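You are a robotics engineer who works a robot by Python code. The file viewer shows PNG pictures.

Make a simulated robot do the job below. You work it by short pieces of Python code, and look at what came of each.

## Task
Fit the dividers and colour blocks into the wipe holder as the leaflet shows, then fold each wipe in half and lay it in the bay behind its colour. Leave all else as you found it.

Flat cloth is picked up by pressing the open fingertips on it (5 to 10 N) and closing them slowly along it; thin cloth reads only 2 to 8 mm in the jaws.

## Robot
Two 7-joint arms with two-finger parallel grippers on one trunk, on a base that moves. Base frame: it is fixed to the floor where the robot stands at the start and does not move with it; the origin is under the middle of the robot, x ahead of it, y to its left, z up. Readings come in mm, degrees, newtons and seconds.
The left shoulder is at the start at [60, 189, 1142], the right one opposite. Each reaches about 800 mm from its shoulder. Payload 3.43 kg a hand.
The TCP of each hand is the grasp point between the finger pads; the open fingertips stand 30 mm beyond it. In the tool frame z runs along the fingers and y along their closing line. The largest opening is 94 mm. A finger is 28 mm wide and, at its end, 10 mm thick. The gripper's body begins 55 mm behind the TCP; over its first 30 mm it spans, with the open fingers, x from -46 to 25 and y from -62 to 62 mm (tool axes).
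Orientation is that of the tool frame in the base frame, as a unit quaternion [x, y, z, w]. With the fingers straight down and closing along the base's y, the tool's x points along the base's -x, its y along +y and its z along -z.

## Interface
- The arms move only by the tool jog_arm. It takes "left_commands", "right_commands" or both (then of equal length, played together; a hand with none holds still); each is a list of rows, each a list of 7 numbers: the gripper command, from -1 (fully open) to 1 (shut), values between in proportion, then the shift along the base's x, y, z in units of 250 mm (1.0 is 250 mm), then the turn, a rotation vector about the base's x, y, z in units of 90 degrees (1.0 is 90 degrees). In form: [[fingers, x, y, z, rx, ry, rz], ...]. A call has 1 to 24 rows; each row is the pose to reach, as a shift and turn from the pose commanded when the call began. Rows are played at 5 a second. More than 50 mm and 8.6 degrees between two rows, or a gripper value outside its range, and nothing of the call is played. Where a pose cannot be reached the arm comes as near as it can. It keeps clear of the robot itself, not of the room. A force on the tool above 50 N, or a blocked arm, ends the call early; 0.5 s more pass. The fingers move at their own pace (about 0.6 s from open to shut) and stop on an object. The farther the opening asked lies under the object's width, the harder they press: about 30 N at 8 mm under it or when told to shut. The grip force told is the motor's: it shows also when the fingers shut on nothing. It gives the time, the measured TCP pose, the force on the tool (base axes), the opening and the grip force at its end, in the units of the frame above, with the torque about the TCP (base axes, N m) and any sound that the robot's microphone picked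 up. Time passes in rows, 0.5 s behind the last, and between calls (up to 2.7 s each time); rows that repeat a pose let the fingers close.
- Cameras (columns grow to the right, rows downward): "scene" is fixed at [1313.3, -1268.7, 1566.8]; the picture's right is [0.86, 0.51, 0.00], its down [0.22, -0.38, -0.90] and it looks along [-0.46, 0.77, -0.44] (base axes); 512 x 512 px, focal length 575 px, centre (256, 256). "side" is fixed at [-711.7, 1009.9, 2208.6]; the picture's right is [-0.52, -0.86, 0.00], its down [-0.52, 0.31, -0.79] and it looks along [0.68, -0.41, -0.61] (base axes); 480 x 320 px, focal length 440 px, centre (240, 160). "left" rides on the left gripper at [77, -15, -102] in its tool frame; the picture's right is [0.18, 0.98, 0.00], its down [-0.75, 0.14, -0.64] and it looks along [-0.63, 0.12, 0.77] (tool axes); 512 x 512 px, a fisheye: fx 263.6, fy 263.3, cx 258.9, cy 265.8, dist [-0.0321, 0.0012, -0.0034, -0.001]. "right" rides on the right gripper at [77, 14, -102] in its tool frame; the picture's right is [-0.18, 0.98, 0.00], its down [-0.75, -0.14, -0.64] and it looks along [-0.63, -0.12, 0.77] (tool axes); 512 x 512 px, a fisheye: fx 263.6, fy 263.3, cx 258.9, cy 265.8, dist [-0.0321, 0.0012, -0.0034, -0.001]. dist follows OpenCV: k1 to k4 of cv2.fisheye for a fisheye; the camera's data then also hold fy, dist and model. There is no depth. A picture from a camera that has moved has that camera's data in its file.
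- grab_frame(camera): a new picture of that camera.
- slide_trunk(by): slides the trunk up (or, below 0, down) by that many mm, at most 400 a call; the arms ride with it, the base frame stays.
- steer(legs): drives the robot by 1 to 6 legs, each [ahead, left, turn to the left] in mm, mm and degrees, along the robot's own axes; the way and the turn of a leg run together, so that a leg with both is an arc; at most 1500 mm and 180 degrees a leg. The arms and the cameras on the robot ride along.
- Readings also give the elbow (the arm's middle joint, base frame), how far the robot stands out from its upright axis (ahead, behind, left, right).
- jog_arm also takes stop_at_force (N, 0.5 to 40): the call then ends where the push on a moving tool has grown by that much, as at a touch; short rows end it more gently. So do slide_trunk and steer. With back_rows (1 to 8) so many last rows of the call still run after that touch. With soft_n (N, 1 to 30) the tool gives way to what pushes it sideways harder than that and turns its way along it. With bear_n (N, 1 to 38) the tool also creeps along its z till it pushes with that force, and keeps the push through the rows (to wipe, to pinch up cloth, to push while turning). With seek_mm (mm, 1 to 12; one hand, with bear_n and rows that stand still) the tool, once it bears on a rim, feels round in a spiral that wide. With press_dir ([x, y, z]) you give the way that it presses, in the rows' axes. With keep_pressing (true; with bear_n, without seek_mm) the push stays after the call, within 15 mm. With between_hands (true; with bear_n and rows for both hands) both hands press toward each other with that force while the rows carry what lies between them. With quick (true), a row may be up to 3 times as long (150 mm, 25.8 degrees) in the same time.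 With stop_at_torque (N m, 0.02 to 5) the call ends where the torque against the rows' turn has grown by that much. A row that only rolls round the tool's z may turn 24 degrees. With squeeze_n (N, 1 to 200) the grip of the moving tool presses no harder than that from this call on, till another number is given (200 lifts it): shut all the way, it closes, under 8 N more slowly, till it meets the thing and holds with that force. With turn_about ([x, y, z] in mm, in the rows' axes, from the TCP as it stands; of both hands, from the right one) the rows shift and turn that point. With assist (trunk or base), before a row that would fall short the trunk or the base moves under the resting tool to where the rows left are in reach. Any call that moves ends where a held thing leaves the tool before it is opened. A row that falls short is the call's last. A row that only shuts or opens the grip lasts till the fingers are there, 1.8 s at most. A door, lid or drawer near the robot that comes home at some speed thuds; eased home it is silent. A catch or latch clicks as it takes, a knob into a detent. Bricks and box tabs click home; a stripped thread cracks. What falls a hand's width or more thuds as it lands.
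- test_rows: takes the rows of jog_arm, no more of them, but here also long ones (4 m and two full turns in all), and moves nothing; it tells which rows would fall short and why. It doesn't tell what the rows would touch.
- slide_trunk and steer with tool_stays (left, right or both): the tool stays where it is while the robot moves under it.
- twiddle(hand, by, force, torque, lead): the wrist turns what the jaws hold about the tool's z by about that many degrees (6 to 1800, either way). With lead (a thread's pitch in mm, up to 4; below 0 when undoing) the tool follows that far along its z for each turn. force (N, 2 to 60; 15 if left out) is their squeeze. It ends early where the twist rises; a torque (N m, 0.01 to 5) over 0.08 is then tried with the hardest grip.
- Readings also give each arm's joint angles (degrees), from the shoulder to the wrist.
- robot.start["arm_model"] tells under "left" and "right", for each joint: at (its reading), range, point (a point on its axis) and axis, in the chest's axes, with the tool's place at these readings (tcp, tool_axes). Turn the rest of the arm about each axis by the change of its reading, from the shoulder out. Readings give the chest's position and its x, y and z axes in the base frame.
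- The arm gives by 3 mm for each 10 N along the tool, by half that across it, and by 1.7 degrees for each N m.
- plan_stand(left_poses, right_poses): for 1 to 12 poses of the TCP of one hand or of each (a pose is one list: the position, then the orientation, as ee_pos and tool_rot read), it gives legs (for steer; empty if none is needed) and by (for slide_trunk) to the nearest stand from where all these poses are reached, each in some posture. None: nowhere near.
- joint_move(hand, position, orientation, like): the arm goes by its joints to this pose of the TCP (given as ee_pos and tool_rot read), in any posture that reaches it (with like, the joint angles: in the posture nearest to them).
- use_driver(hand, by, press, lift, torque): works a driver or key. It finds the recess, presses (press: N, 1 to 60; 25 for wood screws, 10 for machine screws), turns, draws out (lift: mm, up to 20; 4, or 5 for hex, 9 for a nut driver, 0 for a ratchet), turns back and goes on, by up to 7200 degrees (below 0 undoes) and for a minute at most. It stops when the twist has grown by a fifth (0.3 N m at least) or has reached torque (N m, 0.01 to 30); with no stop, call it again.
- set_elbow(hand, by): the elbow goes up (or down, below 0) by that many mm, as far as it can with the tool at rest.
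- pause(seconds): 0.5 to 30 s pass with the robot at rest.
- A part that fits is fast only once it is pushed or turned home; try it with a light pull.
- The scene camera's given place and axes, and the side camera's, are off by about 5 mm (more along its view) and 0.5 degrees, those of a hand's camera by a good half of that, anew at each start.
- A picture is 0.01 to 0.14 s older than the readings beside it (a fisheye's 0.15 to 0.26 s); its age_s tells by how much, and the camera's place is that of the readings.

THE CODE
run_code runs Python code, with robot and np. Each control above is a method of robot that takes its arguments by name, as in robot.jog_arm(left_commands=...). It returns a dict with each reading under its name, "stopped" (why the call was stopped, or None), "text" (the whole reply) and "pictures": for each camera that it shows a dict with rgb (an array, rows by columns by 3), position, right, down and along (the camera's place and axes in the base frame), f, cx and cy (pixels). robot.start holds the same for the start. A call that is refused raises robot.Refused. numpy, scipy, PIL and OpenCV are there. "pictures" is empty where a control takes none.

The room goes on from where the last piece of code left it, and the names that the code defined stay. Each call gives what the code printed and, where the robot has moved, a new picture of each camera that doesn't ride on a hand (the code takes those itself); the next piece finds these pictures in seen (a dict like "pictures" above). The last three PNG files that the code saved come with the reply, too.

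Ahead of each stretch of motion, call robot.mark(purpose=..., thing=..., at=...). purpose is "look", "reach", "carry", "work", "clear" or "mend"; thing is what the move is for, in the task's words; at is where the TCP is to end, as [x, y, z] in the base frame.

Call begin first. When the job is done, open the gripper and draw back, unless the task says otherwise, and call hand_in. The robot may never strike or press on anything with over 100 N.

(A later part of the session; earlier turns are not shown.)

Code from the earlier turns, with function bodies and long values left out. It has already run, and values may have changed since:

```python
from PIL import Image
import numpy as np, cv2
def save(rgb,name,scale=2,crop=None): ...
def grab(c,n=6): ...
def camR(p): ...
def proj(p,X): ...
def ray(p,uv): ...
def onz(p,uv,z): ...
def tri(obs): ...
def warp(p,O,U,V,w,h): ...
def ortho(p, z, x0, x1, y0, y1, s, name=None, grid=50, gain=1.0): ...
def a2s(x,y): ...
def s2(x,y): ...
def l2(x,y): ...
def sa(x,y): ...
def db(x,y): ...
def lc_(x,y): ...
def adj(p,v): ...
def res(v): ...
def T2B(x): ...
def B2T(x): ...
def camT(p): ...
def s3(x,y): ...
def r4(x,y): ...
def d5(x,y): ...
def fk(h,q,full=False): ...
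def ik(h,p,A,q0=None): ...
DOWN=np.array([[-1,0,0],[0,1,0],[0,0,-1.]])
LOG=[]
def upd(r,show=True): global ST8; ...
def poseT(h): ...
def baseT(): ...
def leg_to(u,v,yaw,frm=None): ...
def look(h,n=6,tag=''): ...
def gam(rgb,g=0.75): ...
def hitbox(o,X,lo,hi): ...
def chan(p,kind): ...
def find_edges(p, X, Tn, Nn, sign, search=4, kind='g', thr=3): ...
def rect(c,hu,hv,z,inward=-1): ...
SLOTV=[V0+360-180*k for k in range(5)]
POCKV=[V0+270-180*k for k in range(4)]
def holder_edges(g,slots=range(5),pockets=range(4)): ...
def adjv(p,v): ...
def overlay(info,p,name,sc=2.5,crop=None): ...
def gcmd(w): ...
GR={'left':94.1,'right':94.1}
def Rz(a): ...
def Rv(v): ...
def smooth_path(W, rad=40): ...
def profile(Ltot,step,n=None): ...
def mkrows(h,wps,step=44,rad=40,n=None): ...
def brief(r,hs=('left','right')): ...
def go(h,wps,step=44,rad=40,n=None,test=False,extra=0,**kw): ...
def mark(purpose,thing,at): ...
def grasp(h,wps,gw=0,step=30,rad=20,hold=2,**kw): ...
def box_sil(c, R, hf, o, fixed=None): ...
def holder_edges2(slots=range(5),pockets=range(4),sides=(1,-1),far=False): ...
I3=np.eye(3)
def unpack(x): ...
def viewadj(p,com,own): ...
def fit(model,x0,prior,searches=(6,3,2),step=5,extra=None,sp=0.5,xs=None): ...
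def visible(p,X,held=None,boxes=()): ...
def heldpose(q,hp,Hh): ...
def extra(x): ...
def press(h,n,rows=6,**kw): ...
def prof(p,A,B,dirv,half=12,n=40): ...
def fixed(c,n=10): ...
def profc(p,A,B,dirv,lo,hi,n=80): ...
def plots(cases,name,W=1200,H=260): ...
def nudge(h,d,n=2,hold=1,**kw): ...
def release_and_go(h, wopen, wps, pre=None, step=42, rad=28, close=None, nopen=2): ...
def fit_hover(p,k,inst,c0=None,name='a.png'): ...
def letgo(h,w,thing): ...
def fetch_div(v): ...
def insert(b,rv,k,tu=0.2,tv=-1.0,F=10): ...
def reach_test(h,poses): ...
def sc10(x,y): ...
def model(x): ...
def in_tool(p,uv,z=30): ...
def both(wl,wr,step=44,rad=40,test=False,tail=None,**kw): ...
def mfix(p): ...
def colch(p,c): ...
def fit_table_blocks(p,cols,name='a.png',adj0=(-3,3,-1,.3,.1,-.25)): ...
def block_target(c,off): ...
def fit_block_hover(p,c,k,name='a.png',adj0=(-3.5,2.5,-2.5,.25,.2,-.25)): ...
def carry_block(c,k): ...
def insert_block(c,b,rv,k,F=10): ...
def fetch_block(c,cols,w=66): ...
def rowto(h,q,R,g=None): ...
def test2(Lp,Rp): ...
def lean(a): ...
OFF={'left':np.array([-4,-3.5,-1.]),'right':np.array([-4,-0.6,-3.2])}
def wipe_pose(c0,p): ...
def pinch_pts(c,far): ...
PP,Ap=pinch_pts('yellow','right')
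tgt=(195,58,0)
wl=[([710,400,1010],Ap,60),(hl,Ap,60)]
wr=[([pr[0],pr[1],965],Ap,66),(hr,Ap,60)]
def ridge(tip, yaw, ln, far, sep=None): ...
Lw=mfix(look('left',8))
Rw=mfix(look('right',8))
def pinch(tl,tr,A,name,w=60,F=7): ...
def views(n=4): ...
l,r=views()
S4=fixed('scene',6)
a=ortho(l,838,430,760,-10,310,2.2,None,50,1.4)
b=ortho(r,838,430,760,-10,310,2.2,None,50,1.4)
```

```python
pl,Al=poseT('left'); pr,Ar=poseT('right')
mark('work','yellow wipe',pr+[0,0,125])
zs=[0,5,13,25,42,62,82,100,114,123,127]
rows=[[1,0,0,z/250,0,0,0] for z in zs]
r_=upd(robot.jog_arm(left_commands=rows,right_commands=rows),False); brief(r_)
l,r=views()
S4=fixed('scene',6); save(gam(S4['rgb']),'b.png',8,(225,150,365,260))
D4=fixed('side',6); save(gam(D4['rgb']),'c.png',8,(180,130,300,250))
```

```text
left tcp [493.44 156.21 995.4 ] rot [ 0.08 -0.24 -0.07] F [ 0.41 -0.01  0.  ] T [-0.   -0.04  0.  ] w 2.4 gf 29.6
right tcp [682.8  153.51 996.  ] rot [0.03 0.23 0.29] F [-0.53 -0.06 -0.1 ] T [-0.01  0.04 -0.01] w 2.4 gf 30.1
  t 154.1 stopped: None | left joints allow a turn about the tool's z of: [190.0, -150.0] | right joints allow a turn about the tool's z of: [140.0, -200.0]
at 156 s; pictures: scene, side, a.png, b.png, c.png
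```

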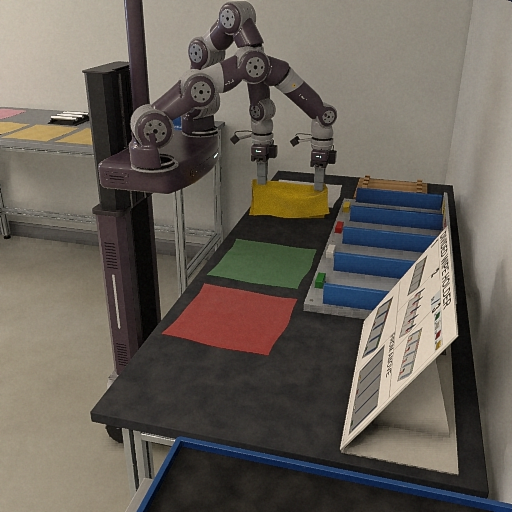

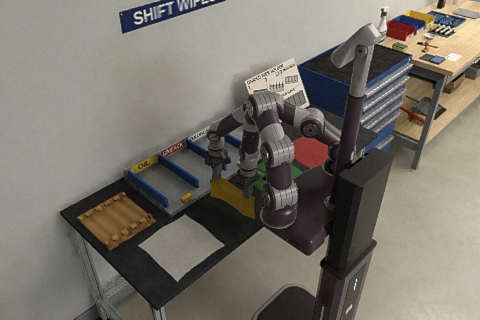

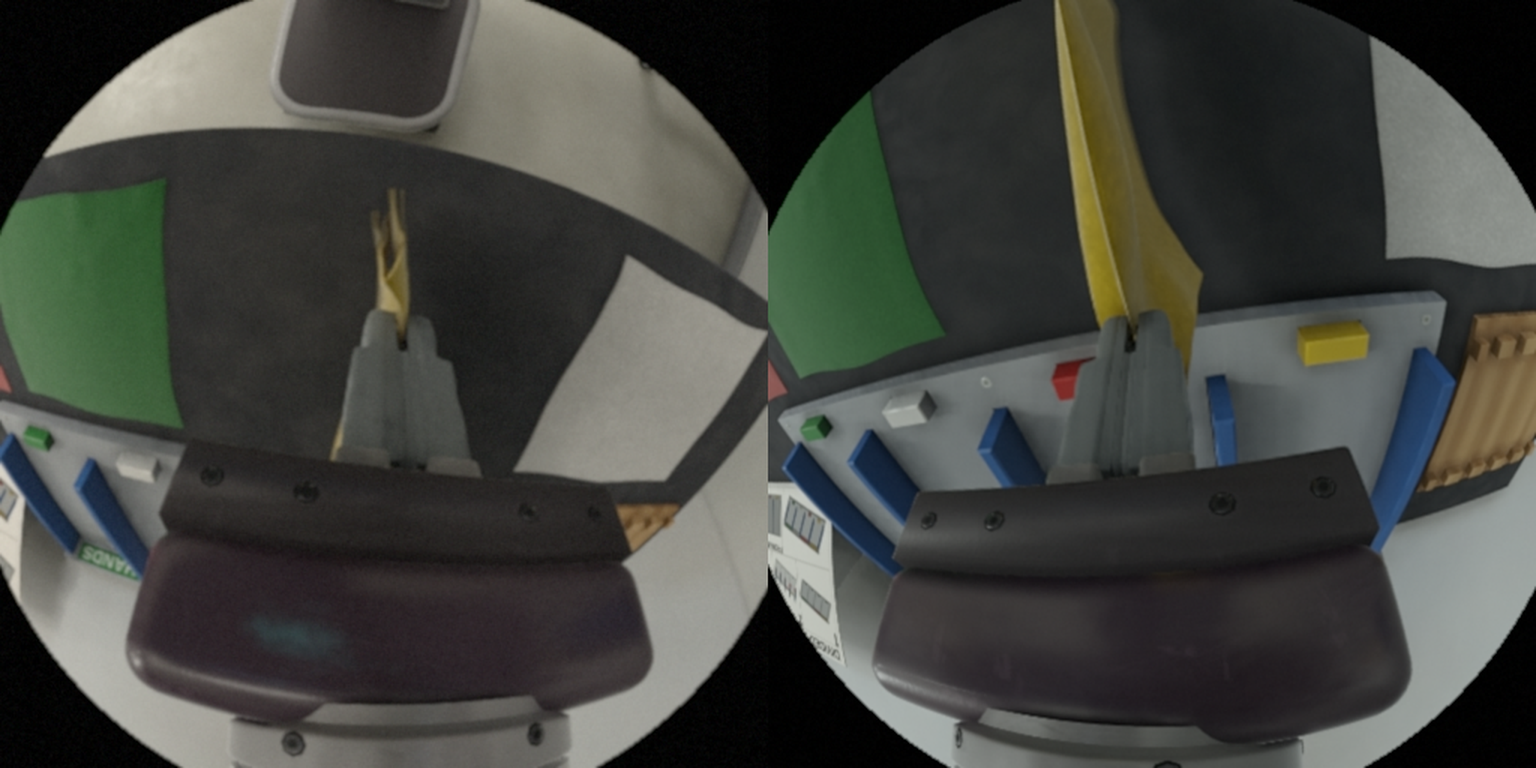

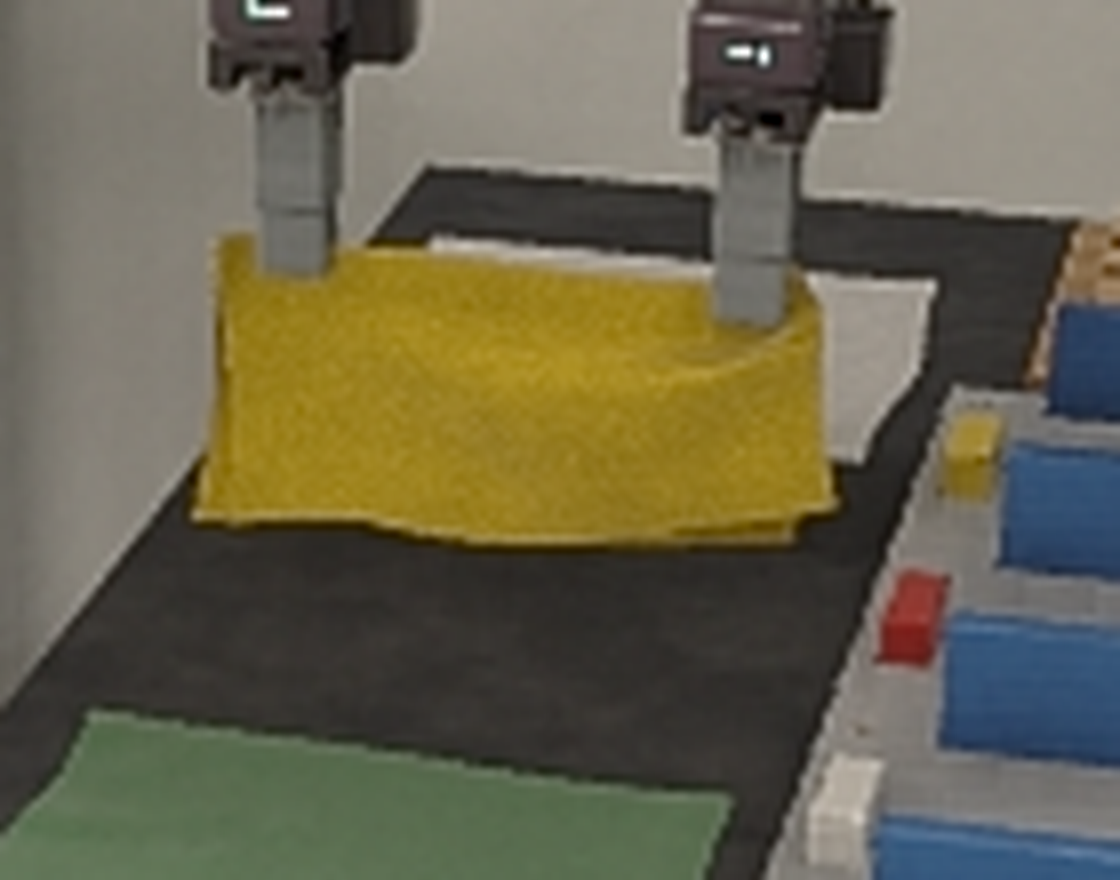

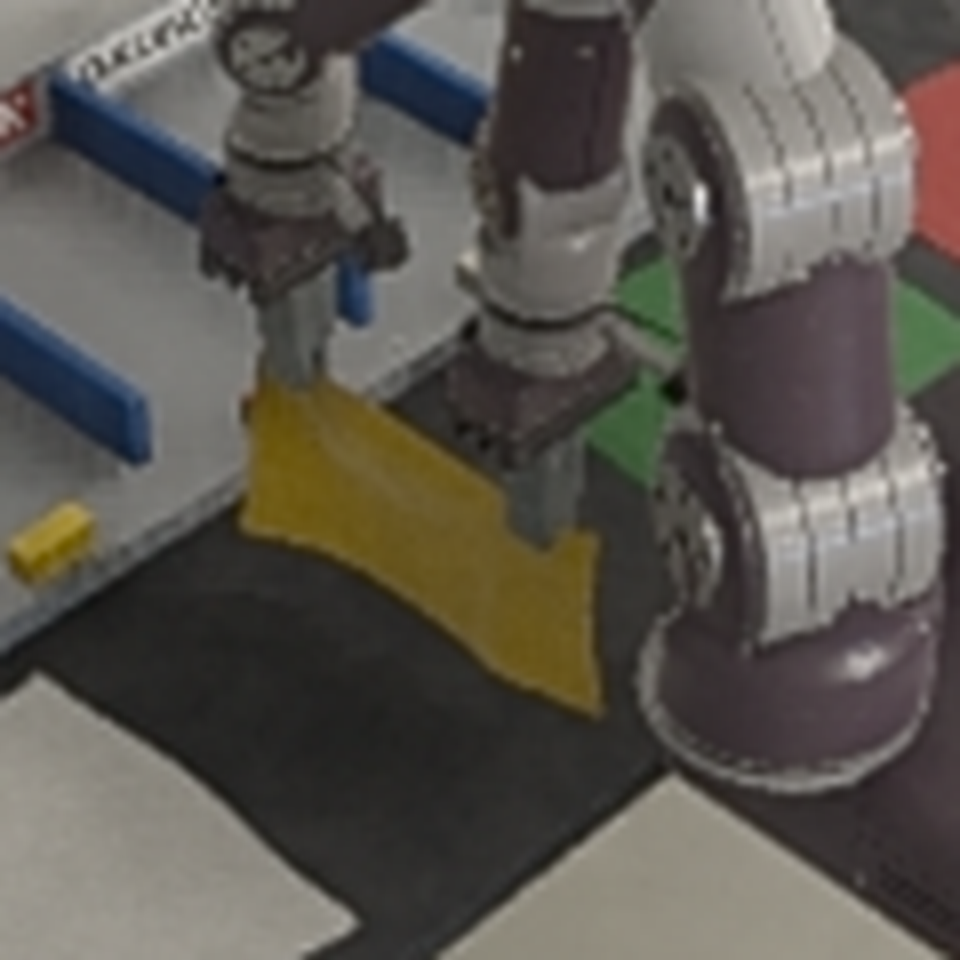

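```python
def tip_now(far):
    c=[]
    for h in ('left','right'):
        p,A=poseT(h); c.append(p+OFF[h]+A@[0,0,30])
    return (c[0]+c[1])/2
def ridge_rows(far,wps,step=40,rad=30,cur=None):
    # wps: (tip, yaw, lean, opening); both hands keep their present spacing and small offsets
    W={h:[] for h in('left','right')}
    for tip,yaw,ln,w in wps:
        s=ridge(tip,yaw,ln,far)
        for h in W: W[h].append((s[h][0],s[h][1],w))
    return W
def seqtest(far,seq,pre=()):
    S_=[ridge(t,y,l,far) for t,y,l in seq]
    return test2([s['left'] for s in S_],[s['right'] for s in S_])
SEP=189.5
print(tip_now('right'))
def lay_path(c,s,uc=912):
    return [(np.array([uc,c-s*a,z]),0,s*25,0) for a,z in ((58,985),(63,960),(6,918),(-36,861))]
c=POCKV[0]; b0=baseT()
for vb in (110,126,140):
    shl=np.array([472-b0[0],vb-b0[1],0]); a=tip_now('right'); e=np.array([912,c+30,1022])-shl
    seq=[(a+(e-a)*f,0,-25*f) for f in (.25,.5,.75,1)]
    P_=[e+shl]+[w[0] for w in lay_path(c,-1)]
    for i in range(4):
        for f in (.33,.67,1): seq.append((P_[i]+(P_[i+1]-P_[i])*f-shl,0,-25))
    print(vb,e,seqtest('right',seq)[:300])
```

```text
[584.12 152.84 963.6 ]
110 [ 635.39  253.25 1022.  ] every row is in reach
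126 [ 635.39  237.25 1022.  ] every row is in reach
140 [ 635.39  223.25 1022.  ] every row is in reach
at 156 s; pictures: scene, side
```

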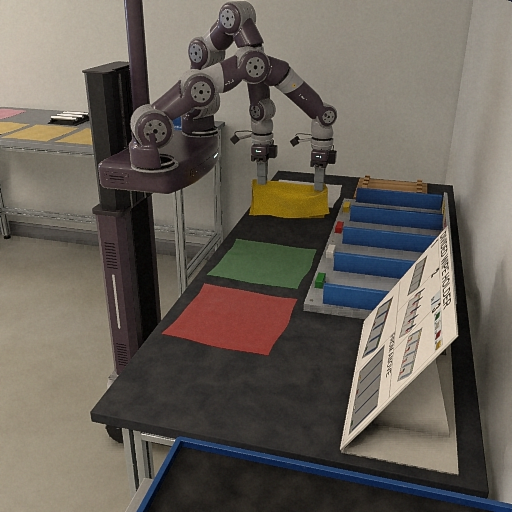

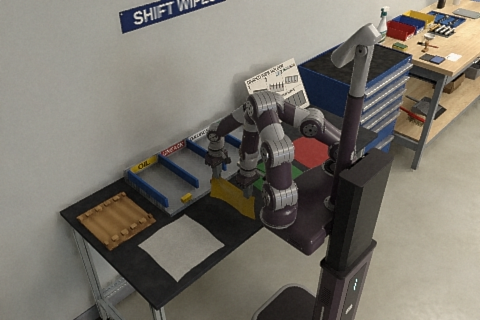

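```python
def rgo(far,wps,step=40,rad=30,test=False,**kw):
    W=ridge_rows(far,wps); return both(W['left'],W['right'],step=step,rad=rad,test=test,**kw)
b0=baseT(); tgt=(470,120,0); shl=np.array([tgt[0]-b0[0],tgt[1]-b0[1],0]); a=tip_now('right'); e=np.array([912,c+30,1022])-shl
wp=[(a+(e-a)*[.3,.4,.75],0,-10,0),(e,0,-25,0)]
n,tt=rgo('right',wp,step=30,test=True); print(n,tt); assert tt.startswith('every')
mark('carry','yellow wipe',ridge([912,c+30,1022],0,-25,'right')['right'][0])
rgo('right',wp,step=30)
r_=upd(robot.steer(legs=[leg_to(*tgt)]),False); brief(r_); print(baseT(),tip_now('right'))
l,r=views()
S4=fixed('scene',6); save(gam(S4['rgb']),'b.png',8,(325,120,465,250))
D4=fixed('side',6); save(gam(D4['rgb']),'c.png',8,(110,110,240,230))
```

```text
7 every row is in reach
left tcp [ 547.   234.  1050.1] rot [24.95  0.21  0.18] F [ 2.04  0.28 -0.1 ] T [-0.07 -0.03 -0.01] w 2.4 gf 30.0
right tcp [ 736.43  231.18 1052.9 ] rot [25.03 -0.15 -0.28] F [-1.75 -0.36  0.2 ] T [-0.01  0.05  0.01] w 2.4 gf 30.1
  t 157.9 stopped: None | left joints allow a turn about the tool's z of: [220.0, -120.0] | right joints allow a turn about the tool's z of: [150.0, -190.0]
left tcp [ 815.34  299.27 1050.2 ] rot [24.85  0.34  0.41] F [ 2.26  0.33 -0.4 ] T [-0.05  0.    0.02] w 2.4 gf 30.3
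right tcp [1004.86  297.98 1053.1 ] rot [24.93 -0.02  0.06] F [-1.92 -0.21  0.4 ] T [-0.05  0.02 -0.01] w 2.4 gf 30.4
  t 160.5 stopped: None | 
[465.93 123.83   0.4 ] [ 905.99  309.2  1022.34]
at 162 s; pictures: scene, side, a.png, b.png, c.png
```

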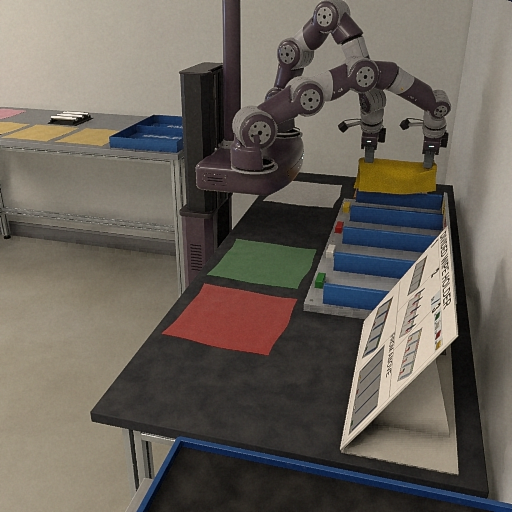

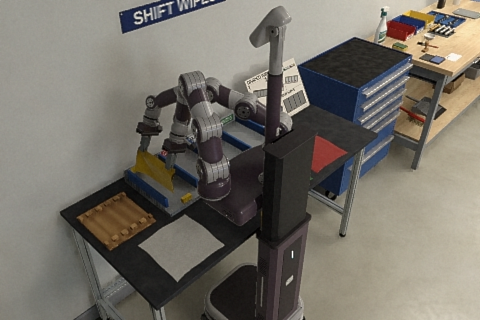

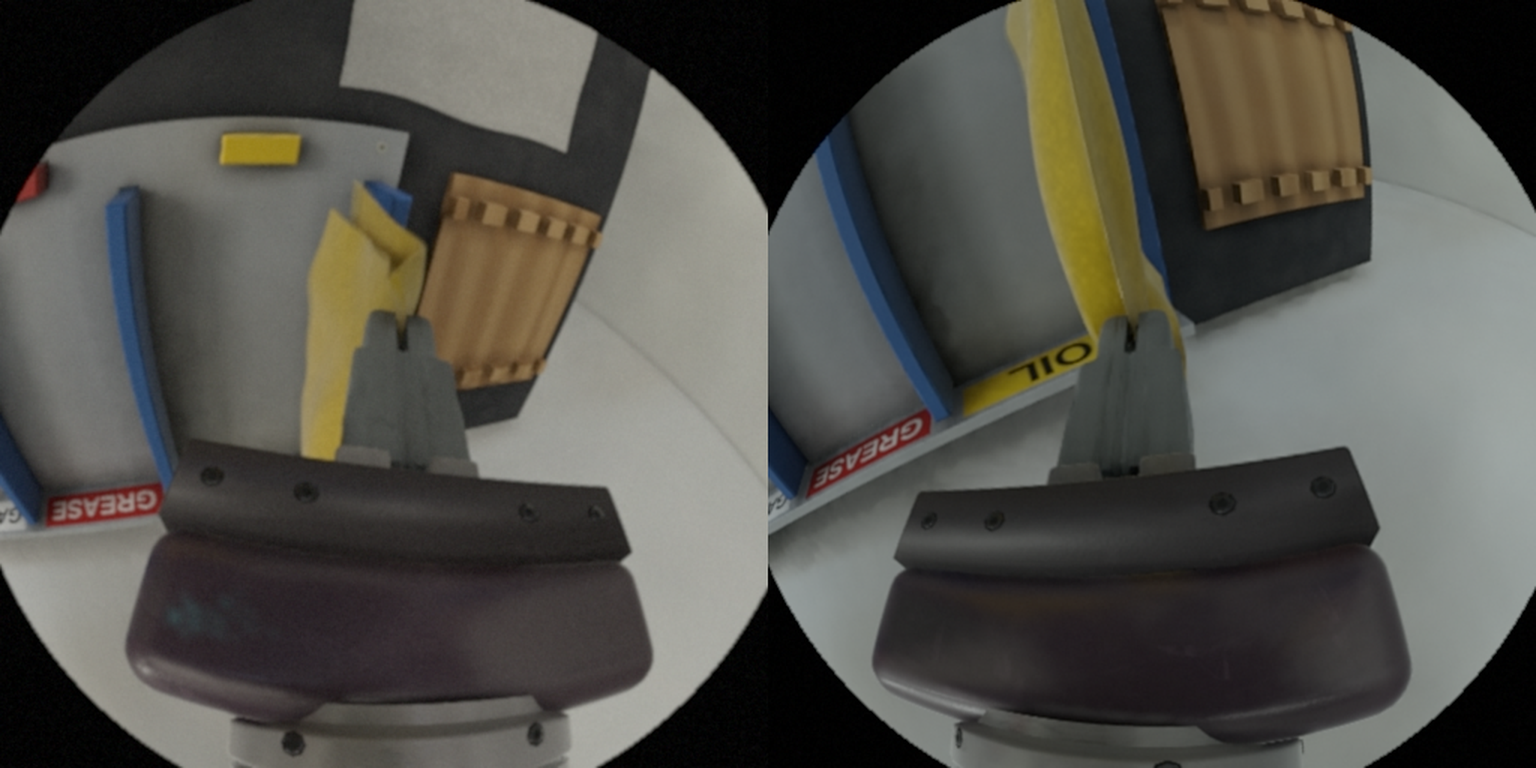

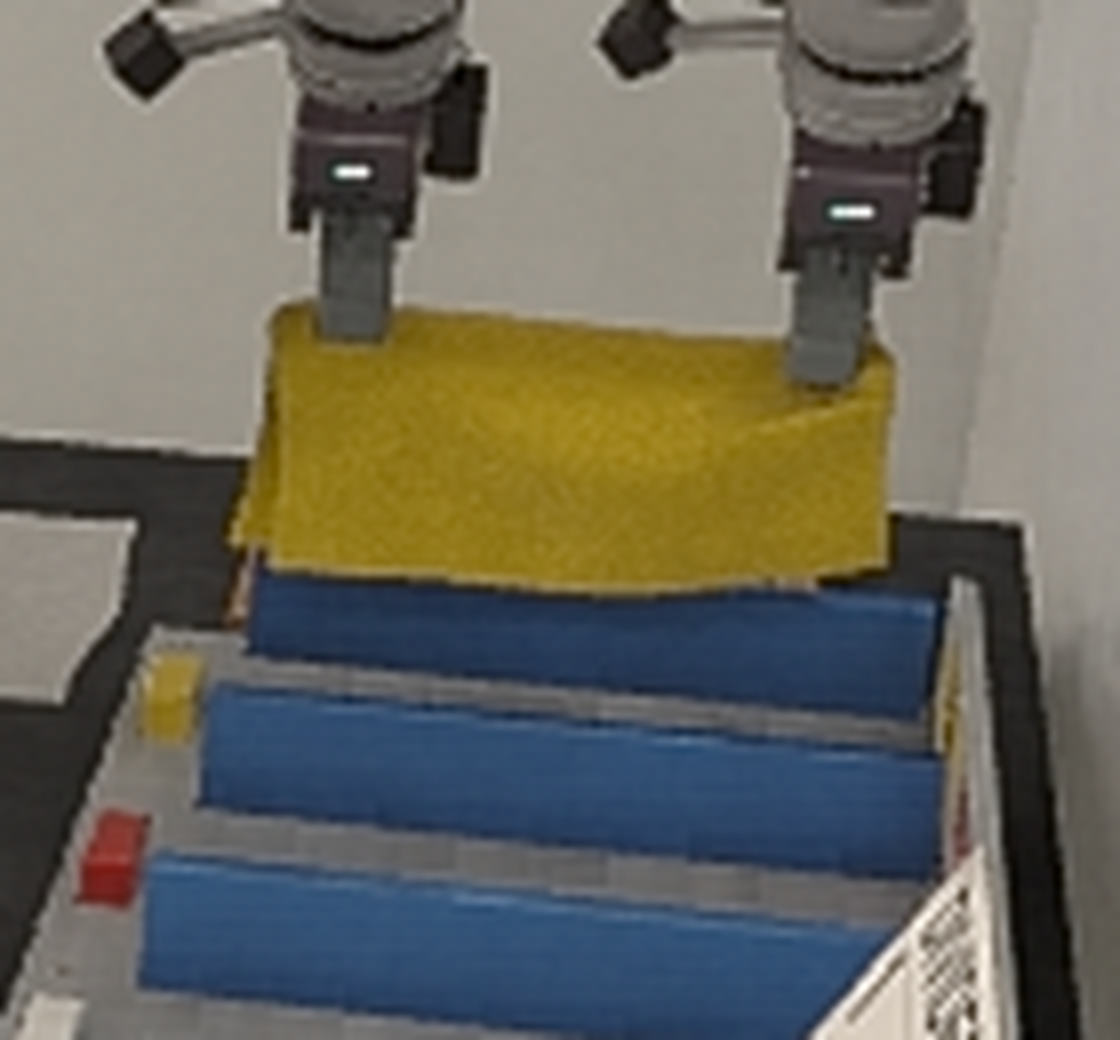

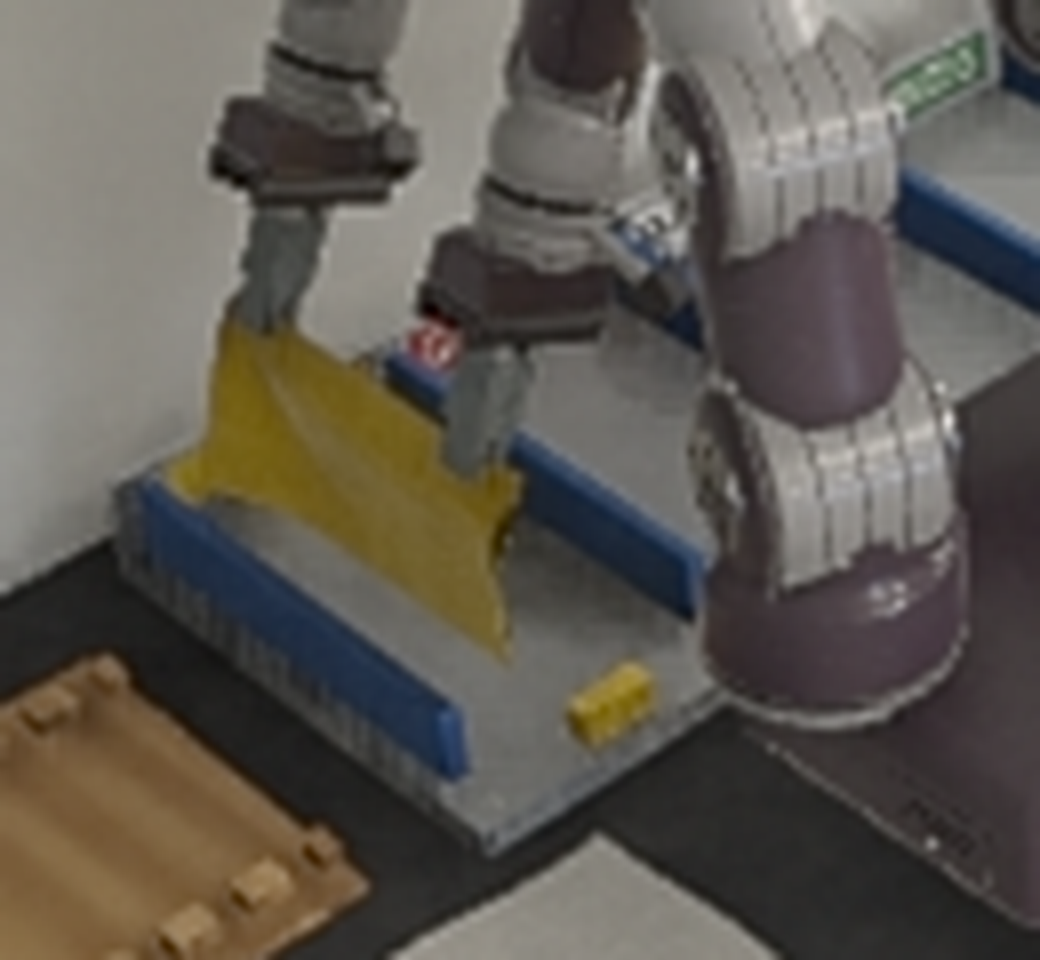

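```python
def s8(x,y): return (325+x/8-.5,120+y/8-.5)
def d8(x,y): return (110+x/8-.5,110+y/8-.5)
def la(x,y): return (x/1.5-.5,y/1.5-.5)
def fit_cam_holder(p,name=None,adj0=(-4,-2,-1.5,0,-.2,-.1),pockets=()):
    chan(p,'r'); chan(p,'br'); chan(p,'g'); kk={}
    bx=[([782,SLOTV[j]-7,840],[1066,SLOTV[j]+7,902]) for j in range(5)]
    def model(x):
        q=adjv(p,x[:6]); E=[]
        for j in range(5):
            v2=lambda X,q=q,j=j:visible(q,X,None,[b for i,b in enumerate(bx) if i!=j]+OCC)
            es=box_sil([924.3,SLOTV[j],878.2],I3,[141.7,6.7,24.2],q['position'],kk.get(j)); kk[j]=[e[0] for e in es]
            for key,A,B,N in es: E.append((q,A,B,N,-1,'br',v2))
        E.append((q,np.array([738,384.,836 if p['position'][0]<738 else 854]),np.array([738,-376.,836 if p['position'][0]<738 else 854]),np.array([1.,0,0]),1,'g',lambda X,q=q:visible(q,X,None,bx+OCC)))
        return E
    x,info=fit(model,adj0,[3,3,3,.5,.5,.5],(6,3,2),step=4)
    q=adjv(p,x); print(p['h'],'adj',x,'tcp off',q['tcp']-p['tcp'],info['n'],round(info['med'],2))
    if name: overlay(info,p,name,2)
    return q,q['tcp']-p['tcp']
OCC=[([770,290,905],[1045,350,1045])]
lq,ol=fit_cam_holder(l,'a.png',(-4,-3,0,0,-.45,-.05)); rq,orr=fit_cam_holder(r,'b.png',(-4,0,-2.5,0,.1,-.3))
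print('near +v corner',tri([(lq,la(356,180)),(S4,s8(232,543)),(D4,d8(510,662))]))
print('near -v corner',tri([(lq,la(332,208)),(S4,s8(272,568))]))
print('far -v corner',[onz(S4,s8(886,568),z) for z in (915,920,925)],'far +v',[onz(D4,d8(160,470),z) for z in (915,925,935)])
```

```text
left adj [-2.34 -3.   -3.22 -0.52 -0.62 -0.05] tcp off [-1.36 -3.85 -2.91] 214 0.2
right adj [-0.77 -1.66 -7.08 -0.59  0.24 -0.27] tcp off [-1.08 -3.04 -7.63] 103 0.08
near +v corner (array([776.54, 324.64, 916.83]), [6.2, 0.5, 1.0])
near -v corner (array([794.04, 313.34, 910.16]), [3.1, 0.9])
far -v corner [array([1047.46,  371.16,  915.  ]), array([1046.65,  356.27,  920.  ]), array([1045.84,  341.38,  925.  ])] far +v [array([1061.93,  360.23,  915.  ]), array([1050.41,  366.44,  925.  ]), array([1038.89,  372.65,  935.  ])]
at 162 s; pictures: a.png, b.png
```

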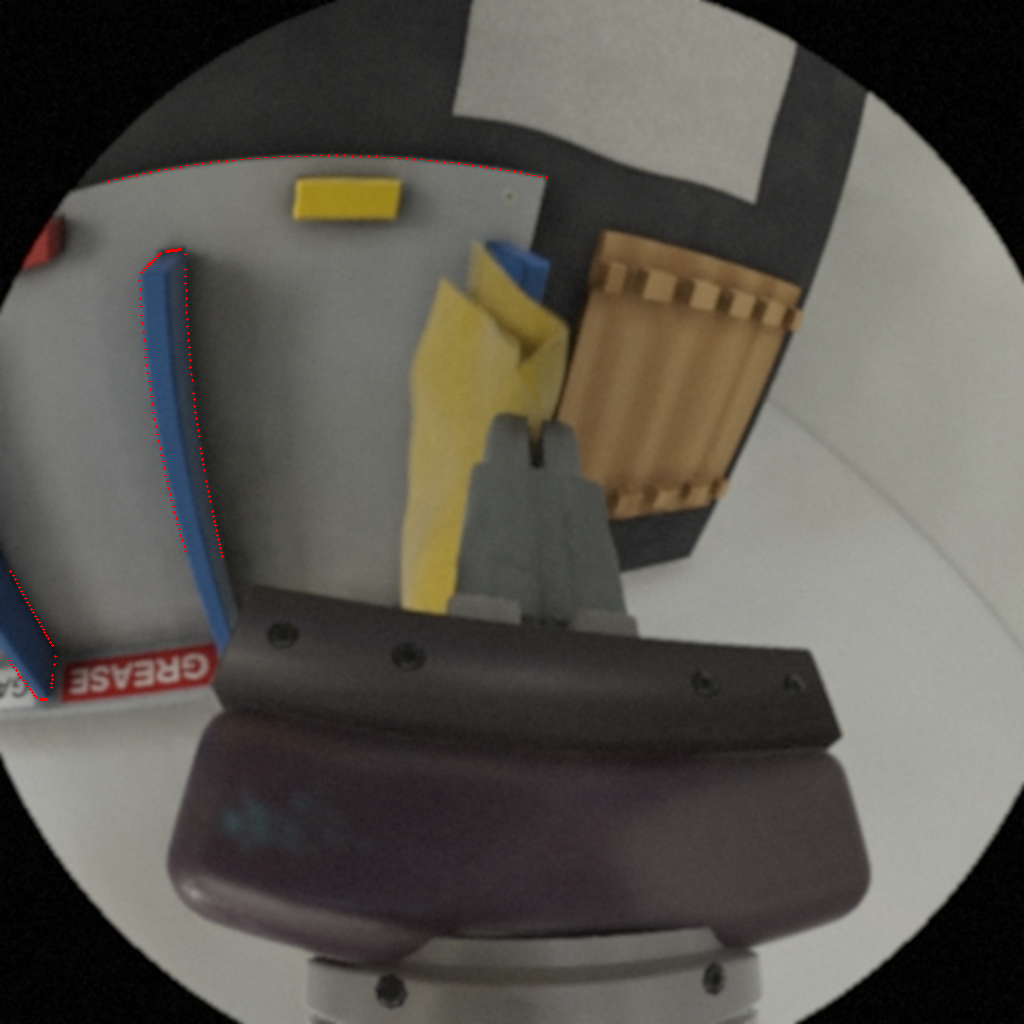

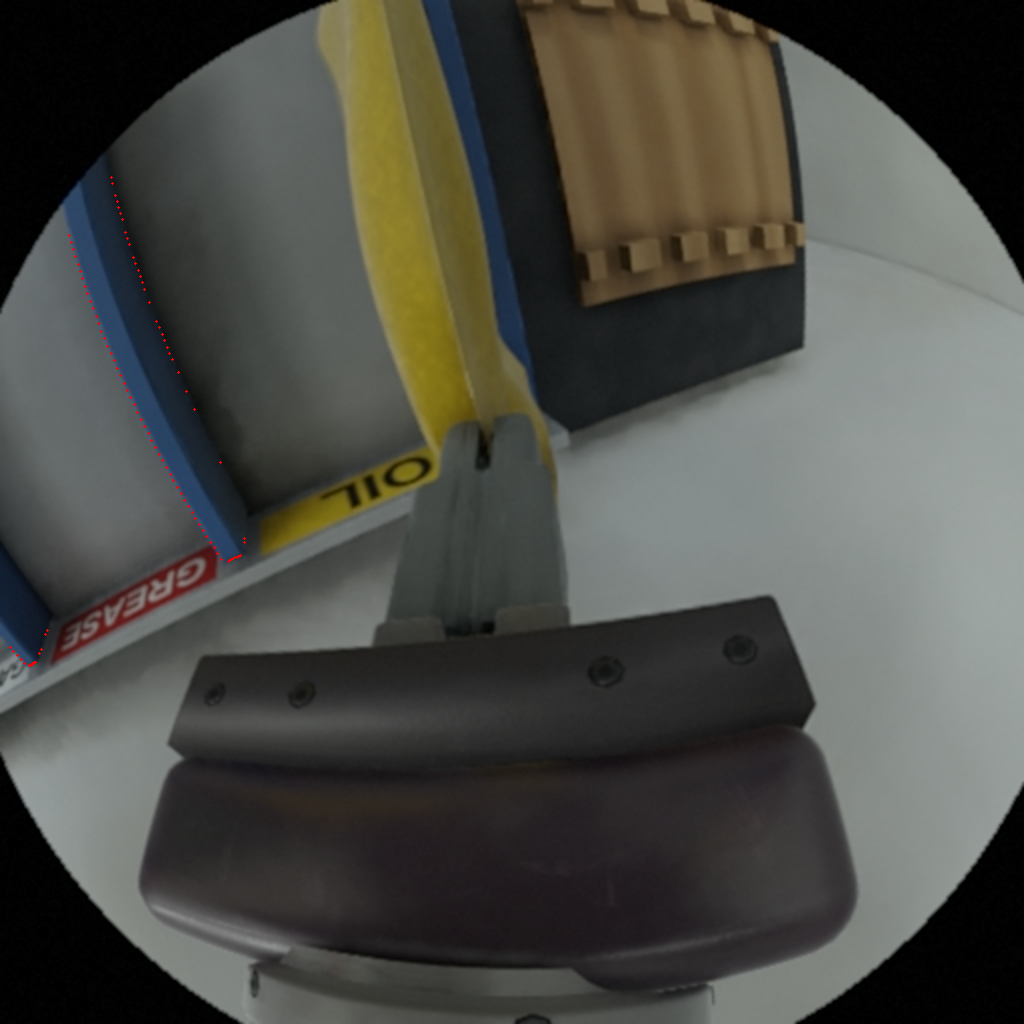

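```python
SEP=187.8
def lay_path(c,s,uc=916):
    return [(np.array([uc,c-s*a,z]),0,s*ln,0) for a,z,ln in ((40,1000,25),(55,964,25),(-1,920,22),(-45,865,16))]
wp=lay_path(c,-1)
n,tt=rgo('right',wp,step=18,rad=14,test=True); print(n,tt); assert tt.startswith('every')
mark('carry','yellow wipe',ridge(*wp[-1][:3],'right')['right'][0])
rgo('right',wp,step=18,rad=14)
l,r=views()
D4=fixed('side',6); save(gam(D4['rgb']),'c.png',8,(110,110,240,230))
```

```text
13 every row is in reach
left tcp [826.48 223.4  894.2 ] rot [16.14  0.19  0.08] F [0.73 0.01 0.  ] T [0.01 0.01 0.  ] w 2.4 gf 29.8
right tcp [1013.77  220.33  897.1 ] rot [15.96 -0.25  0.2 ] F [-0.7   0.08  2.1 ] T [0.09 0.02 0.  ] w 2.4 gf 30.4
  t 164.6 stopped: None | left joints allow a turn about the tool's z of: [250.0, -120.0] | right joints allow a turn about the tool's z of: [160.0, -180.0]
at 165 s; pictures: scene, side, a.png, c.png
```

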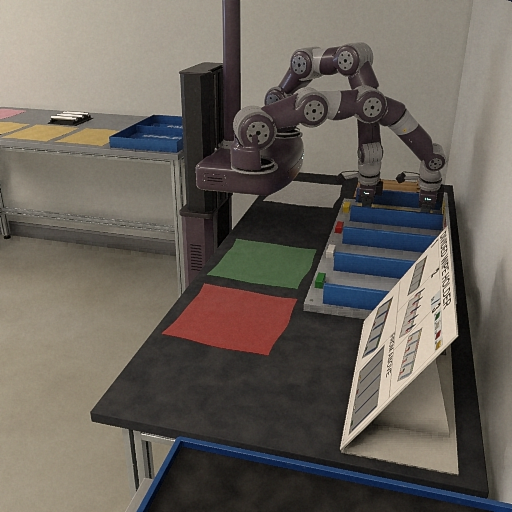

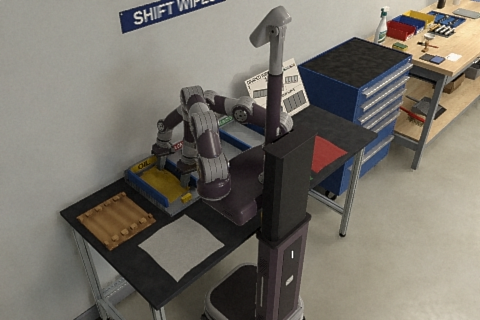

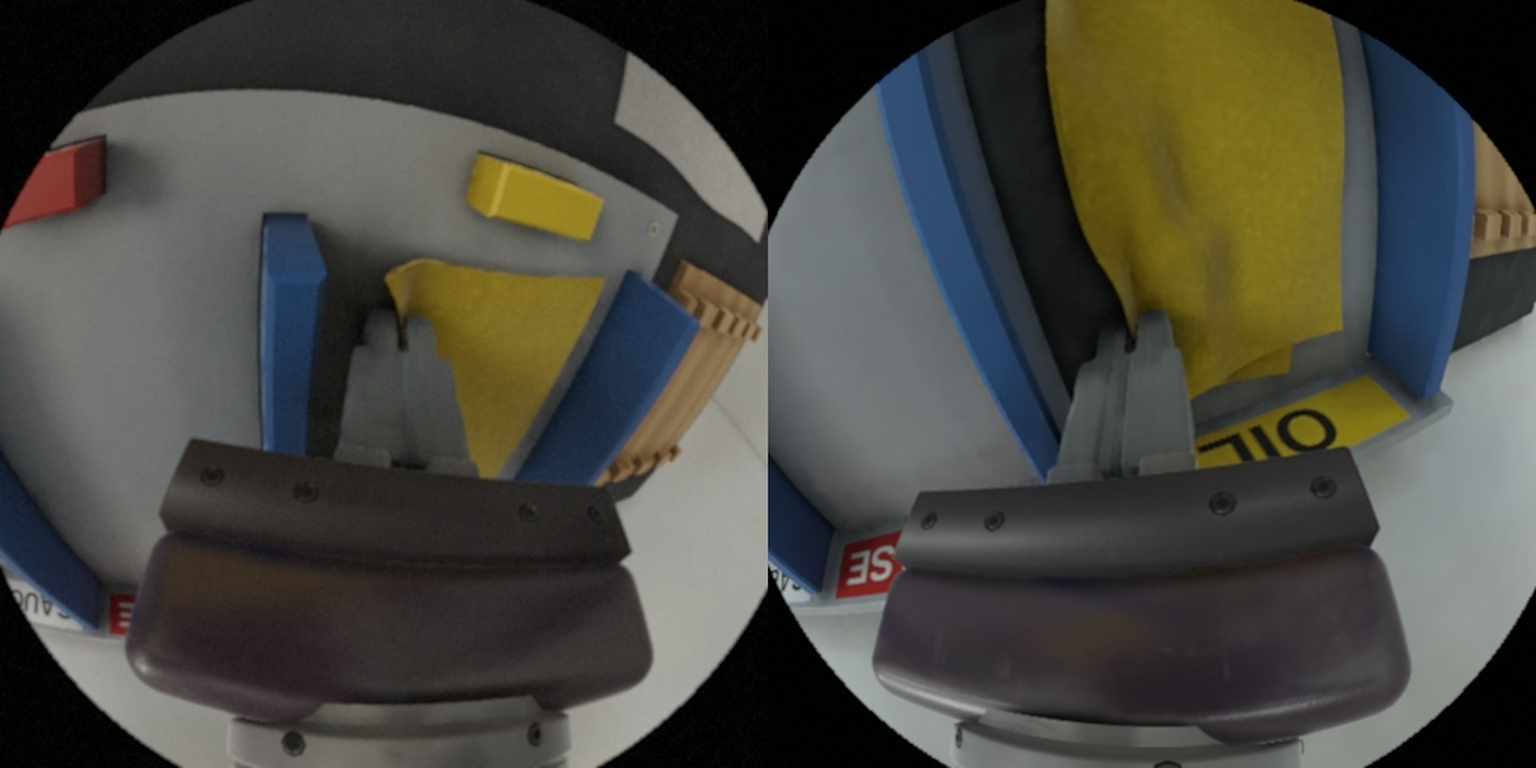

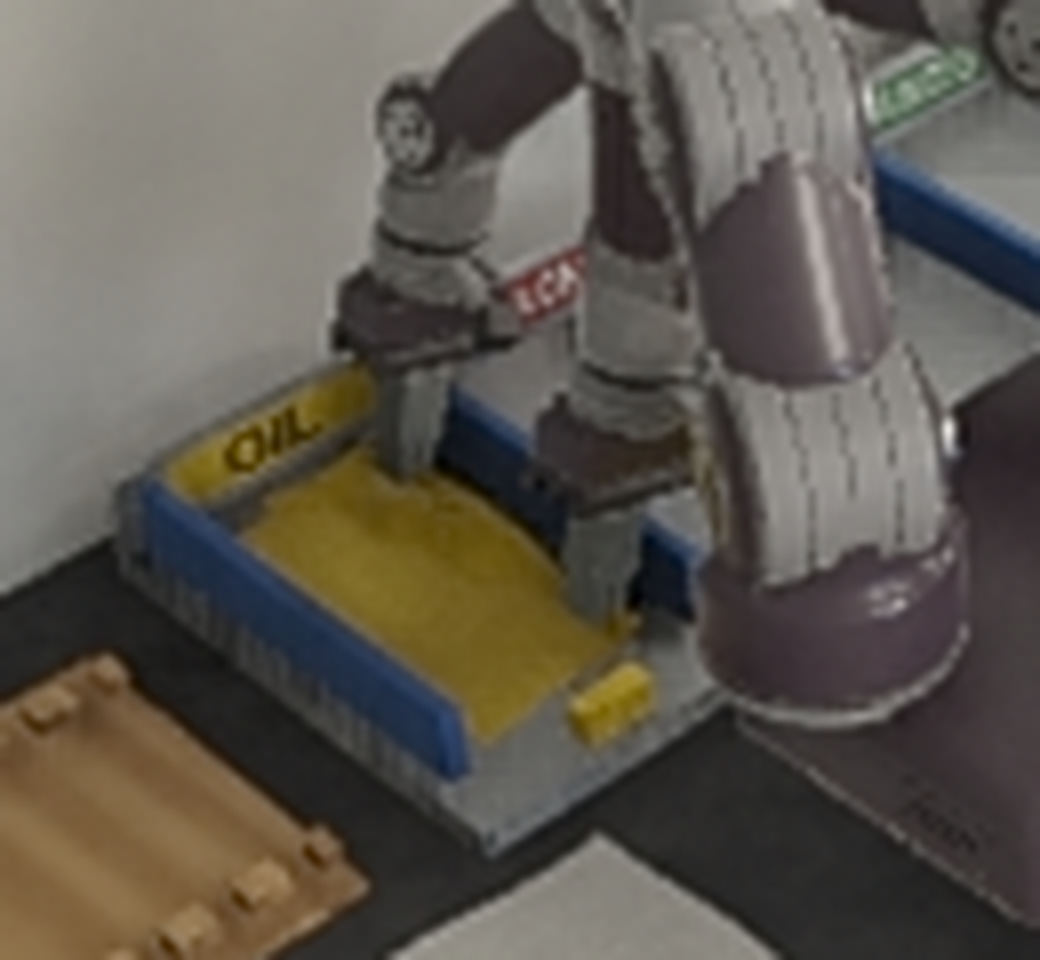

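```python
def release_wipe(s,name,up=95):
    p,A=poseT('right'); ax=-(A@[0,0,1.]); side=np.array([0,-s,0.])
    D_=[side*2+[0,0,3],side*4+[0,0,4],side*4+[0,0,4]+ax*8,side*4+[0,0,4]+ax*22,side*4+[0,0,4]+ax*45,side*4+[0,0,4]+ax*(up-20),side*4+[0,0,4]+ax*up]
    rows=[[gcmd(14 if i<4 else 14+(i-3)*4)]+list(map(float,T2B(d)/250))+[0,0,0] for i,d in enumerate(D_)]
    tt=robot.test_rows(left_commands=rows,right_commands=rows)['text']; assert tt.startswith('every'),tt
    mark('clear',name,p+D_[-1])
    r=upd(robot.jog_arm(left_commands=rows,right_commands=rows),False); GR['left']=GR['right']=26; brief(r)
release_wipe(-1,'yellow wipe')
l,r=views()
D4=fixed('side',6); save(gam(D4['rgb']),'c.png',8,(110,110,240,230))
OCC=[([785,200,850],[1060,350,870])]
lq,ol=fit_cam_holder(l,None,(-2,-3,-2,-.4,-.5,-.05)); rq,orr=fit_cam_holder(r,None,(-2,-1,-5,-.4,.2,-.3))
a=ortho(lq,857,730,1090,160,390,2.5,None,50,1.5); b=ortho(rq,857,730,1090,160,390,2.5,None,50,1.5)
Image.fromarray(np.hstack([a,b])).save('b.png')
```

```text
left tcp [825.66 201.78 989.6 ] rot [15.9   0.11 -0.03] F [0.2  0.36 0.  ] T [-0.06  0.03  0.01] w 25.9 gf 0.0
right tcp [1013.41  199.3   992.1 ] rot [16.01  0.09  0.08] F [-0.17 -0.26  0.  ] T [ 0.02 -0.03 -0.02] w 25.5 gf 0.1
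  t 167.2 stopped: None | left joints allow a turn about the tool's z of: [220.0, -120.0] | right joints allow a turn about the tool's z of: [160.0, -180.0]
left adj [-2.05 -3.11  0.65 -0.38 -0.37 -0.15] tcp off [-1.32 -3.94  0.87] 290 0.22
right adj [-3.35 -2.78 -3.68 -0.13  0.06 -0.27] tcp off [-3.42 -3.38 -3.78] 192 0.12
at 167 s; pictures: scene, side, a.png, c.png, b.png
```

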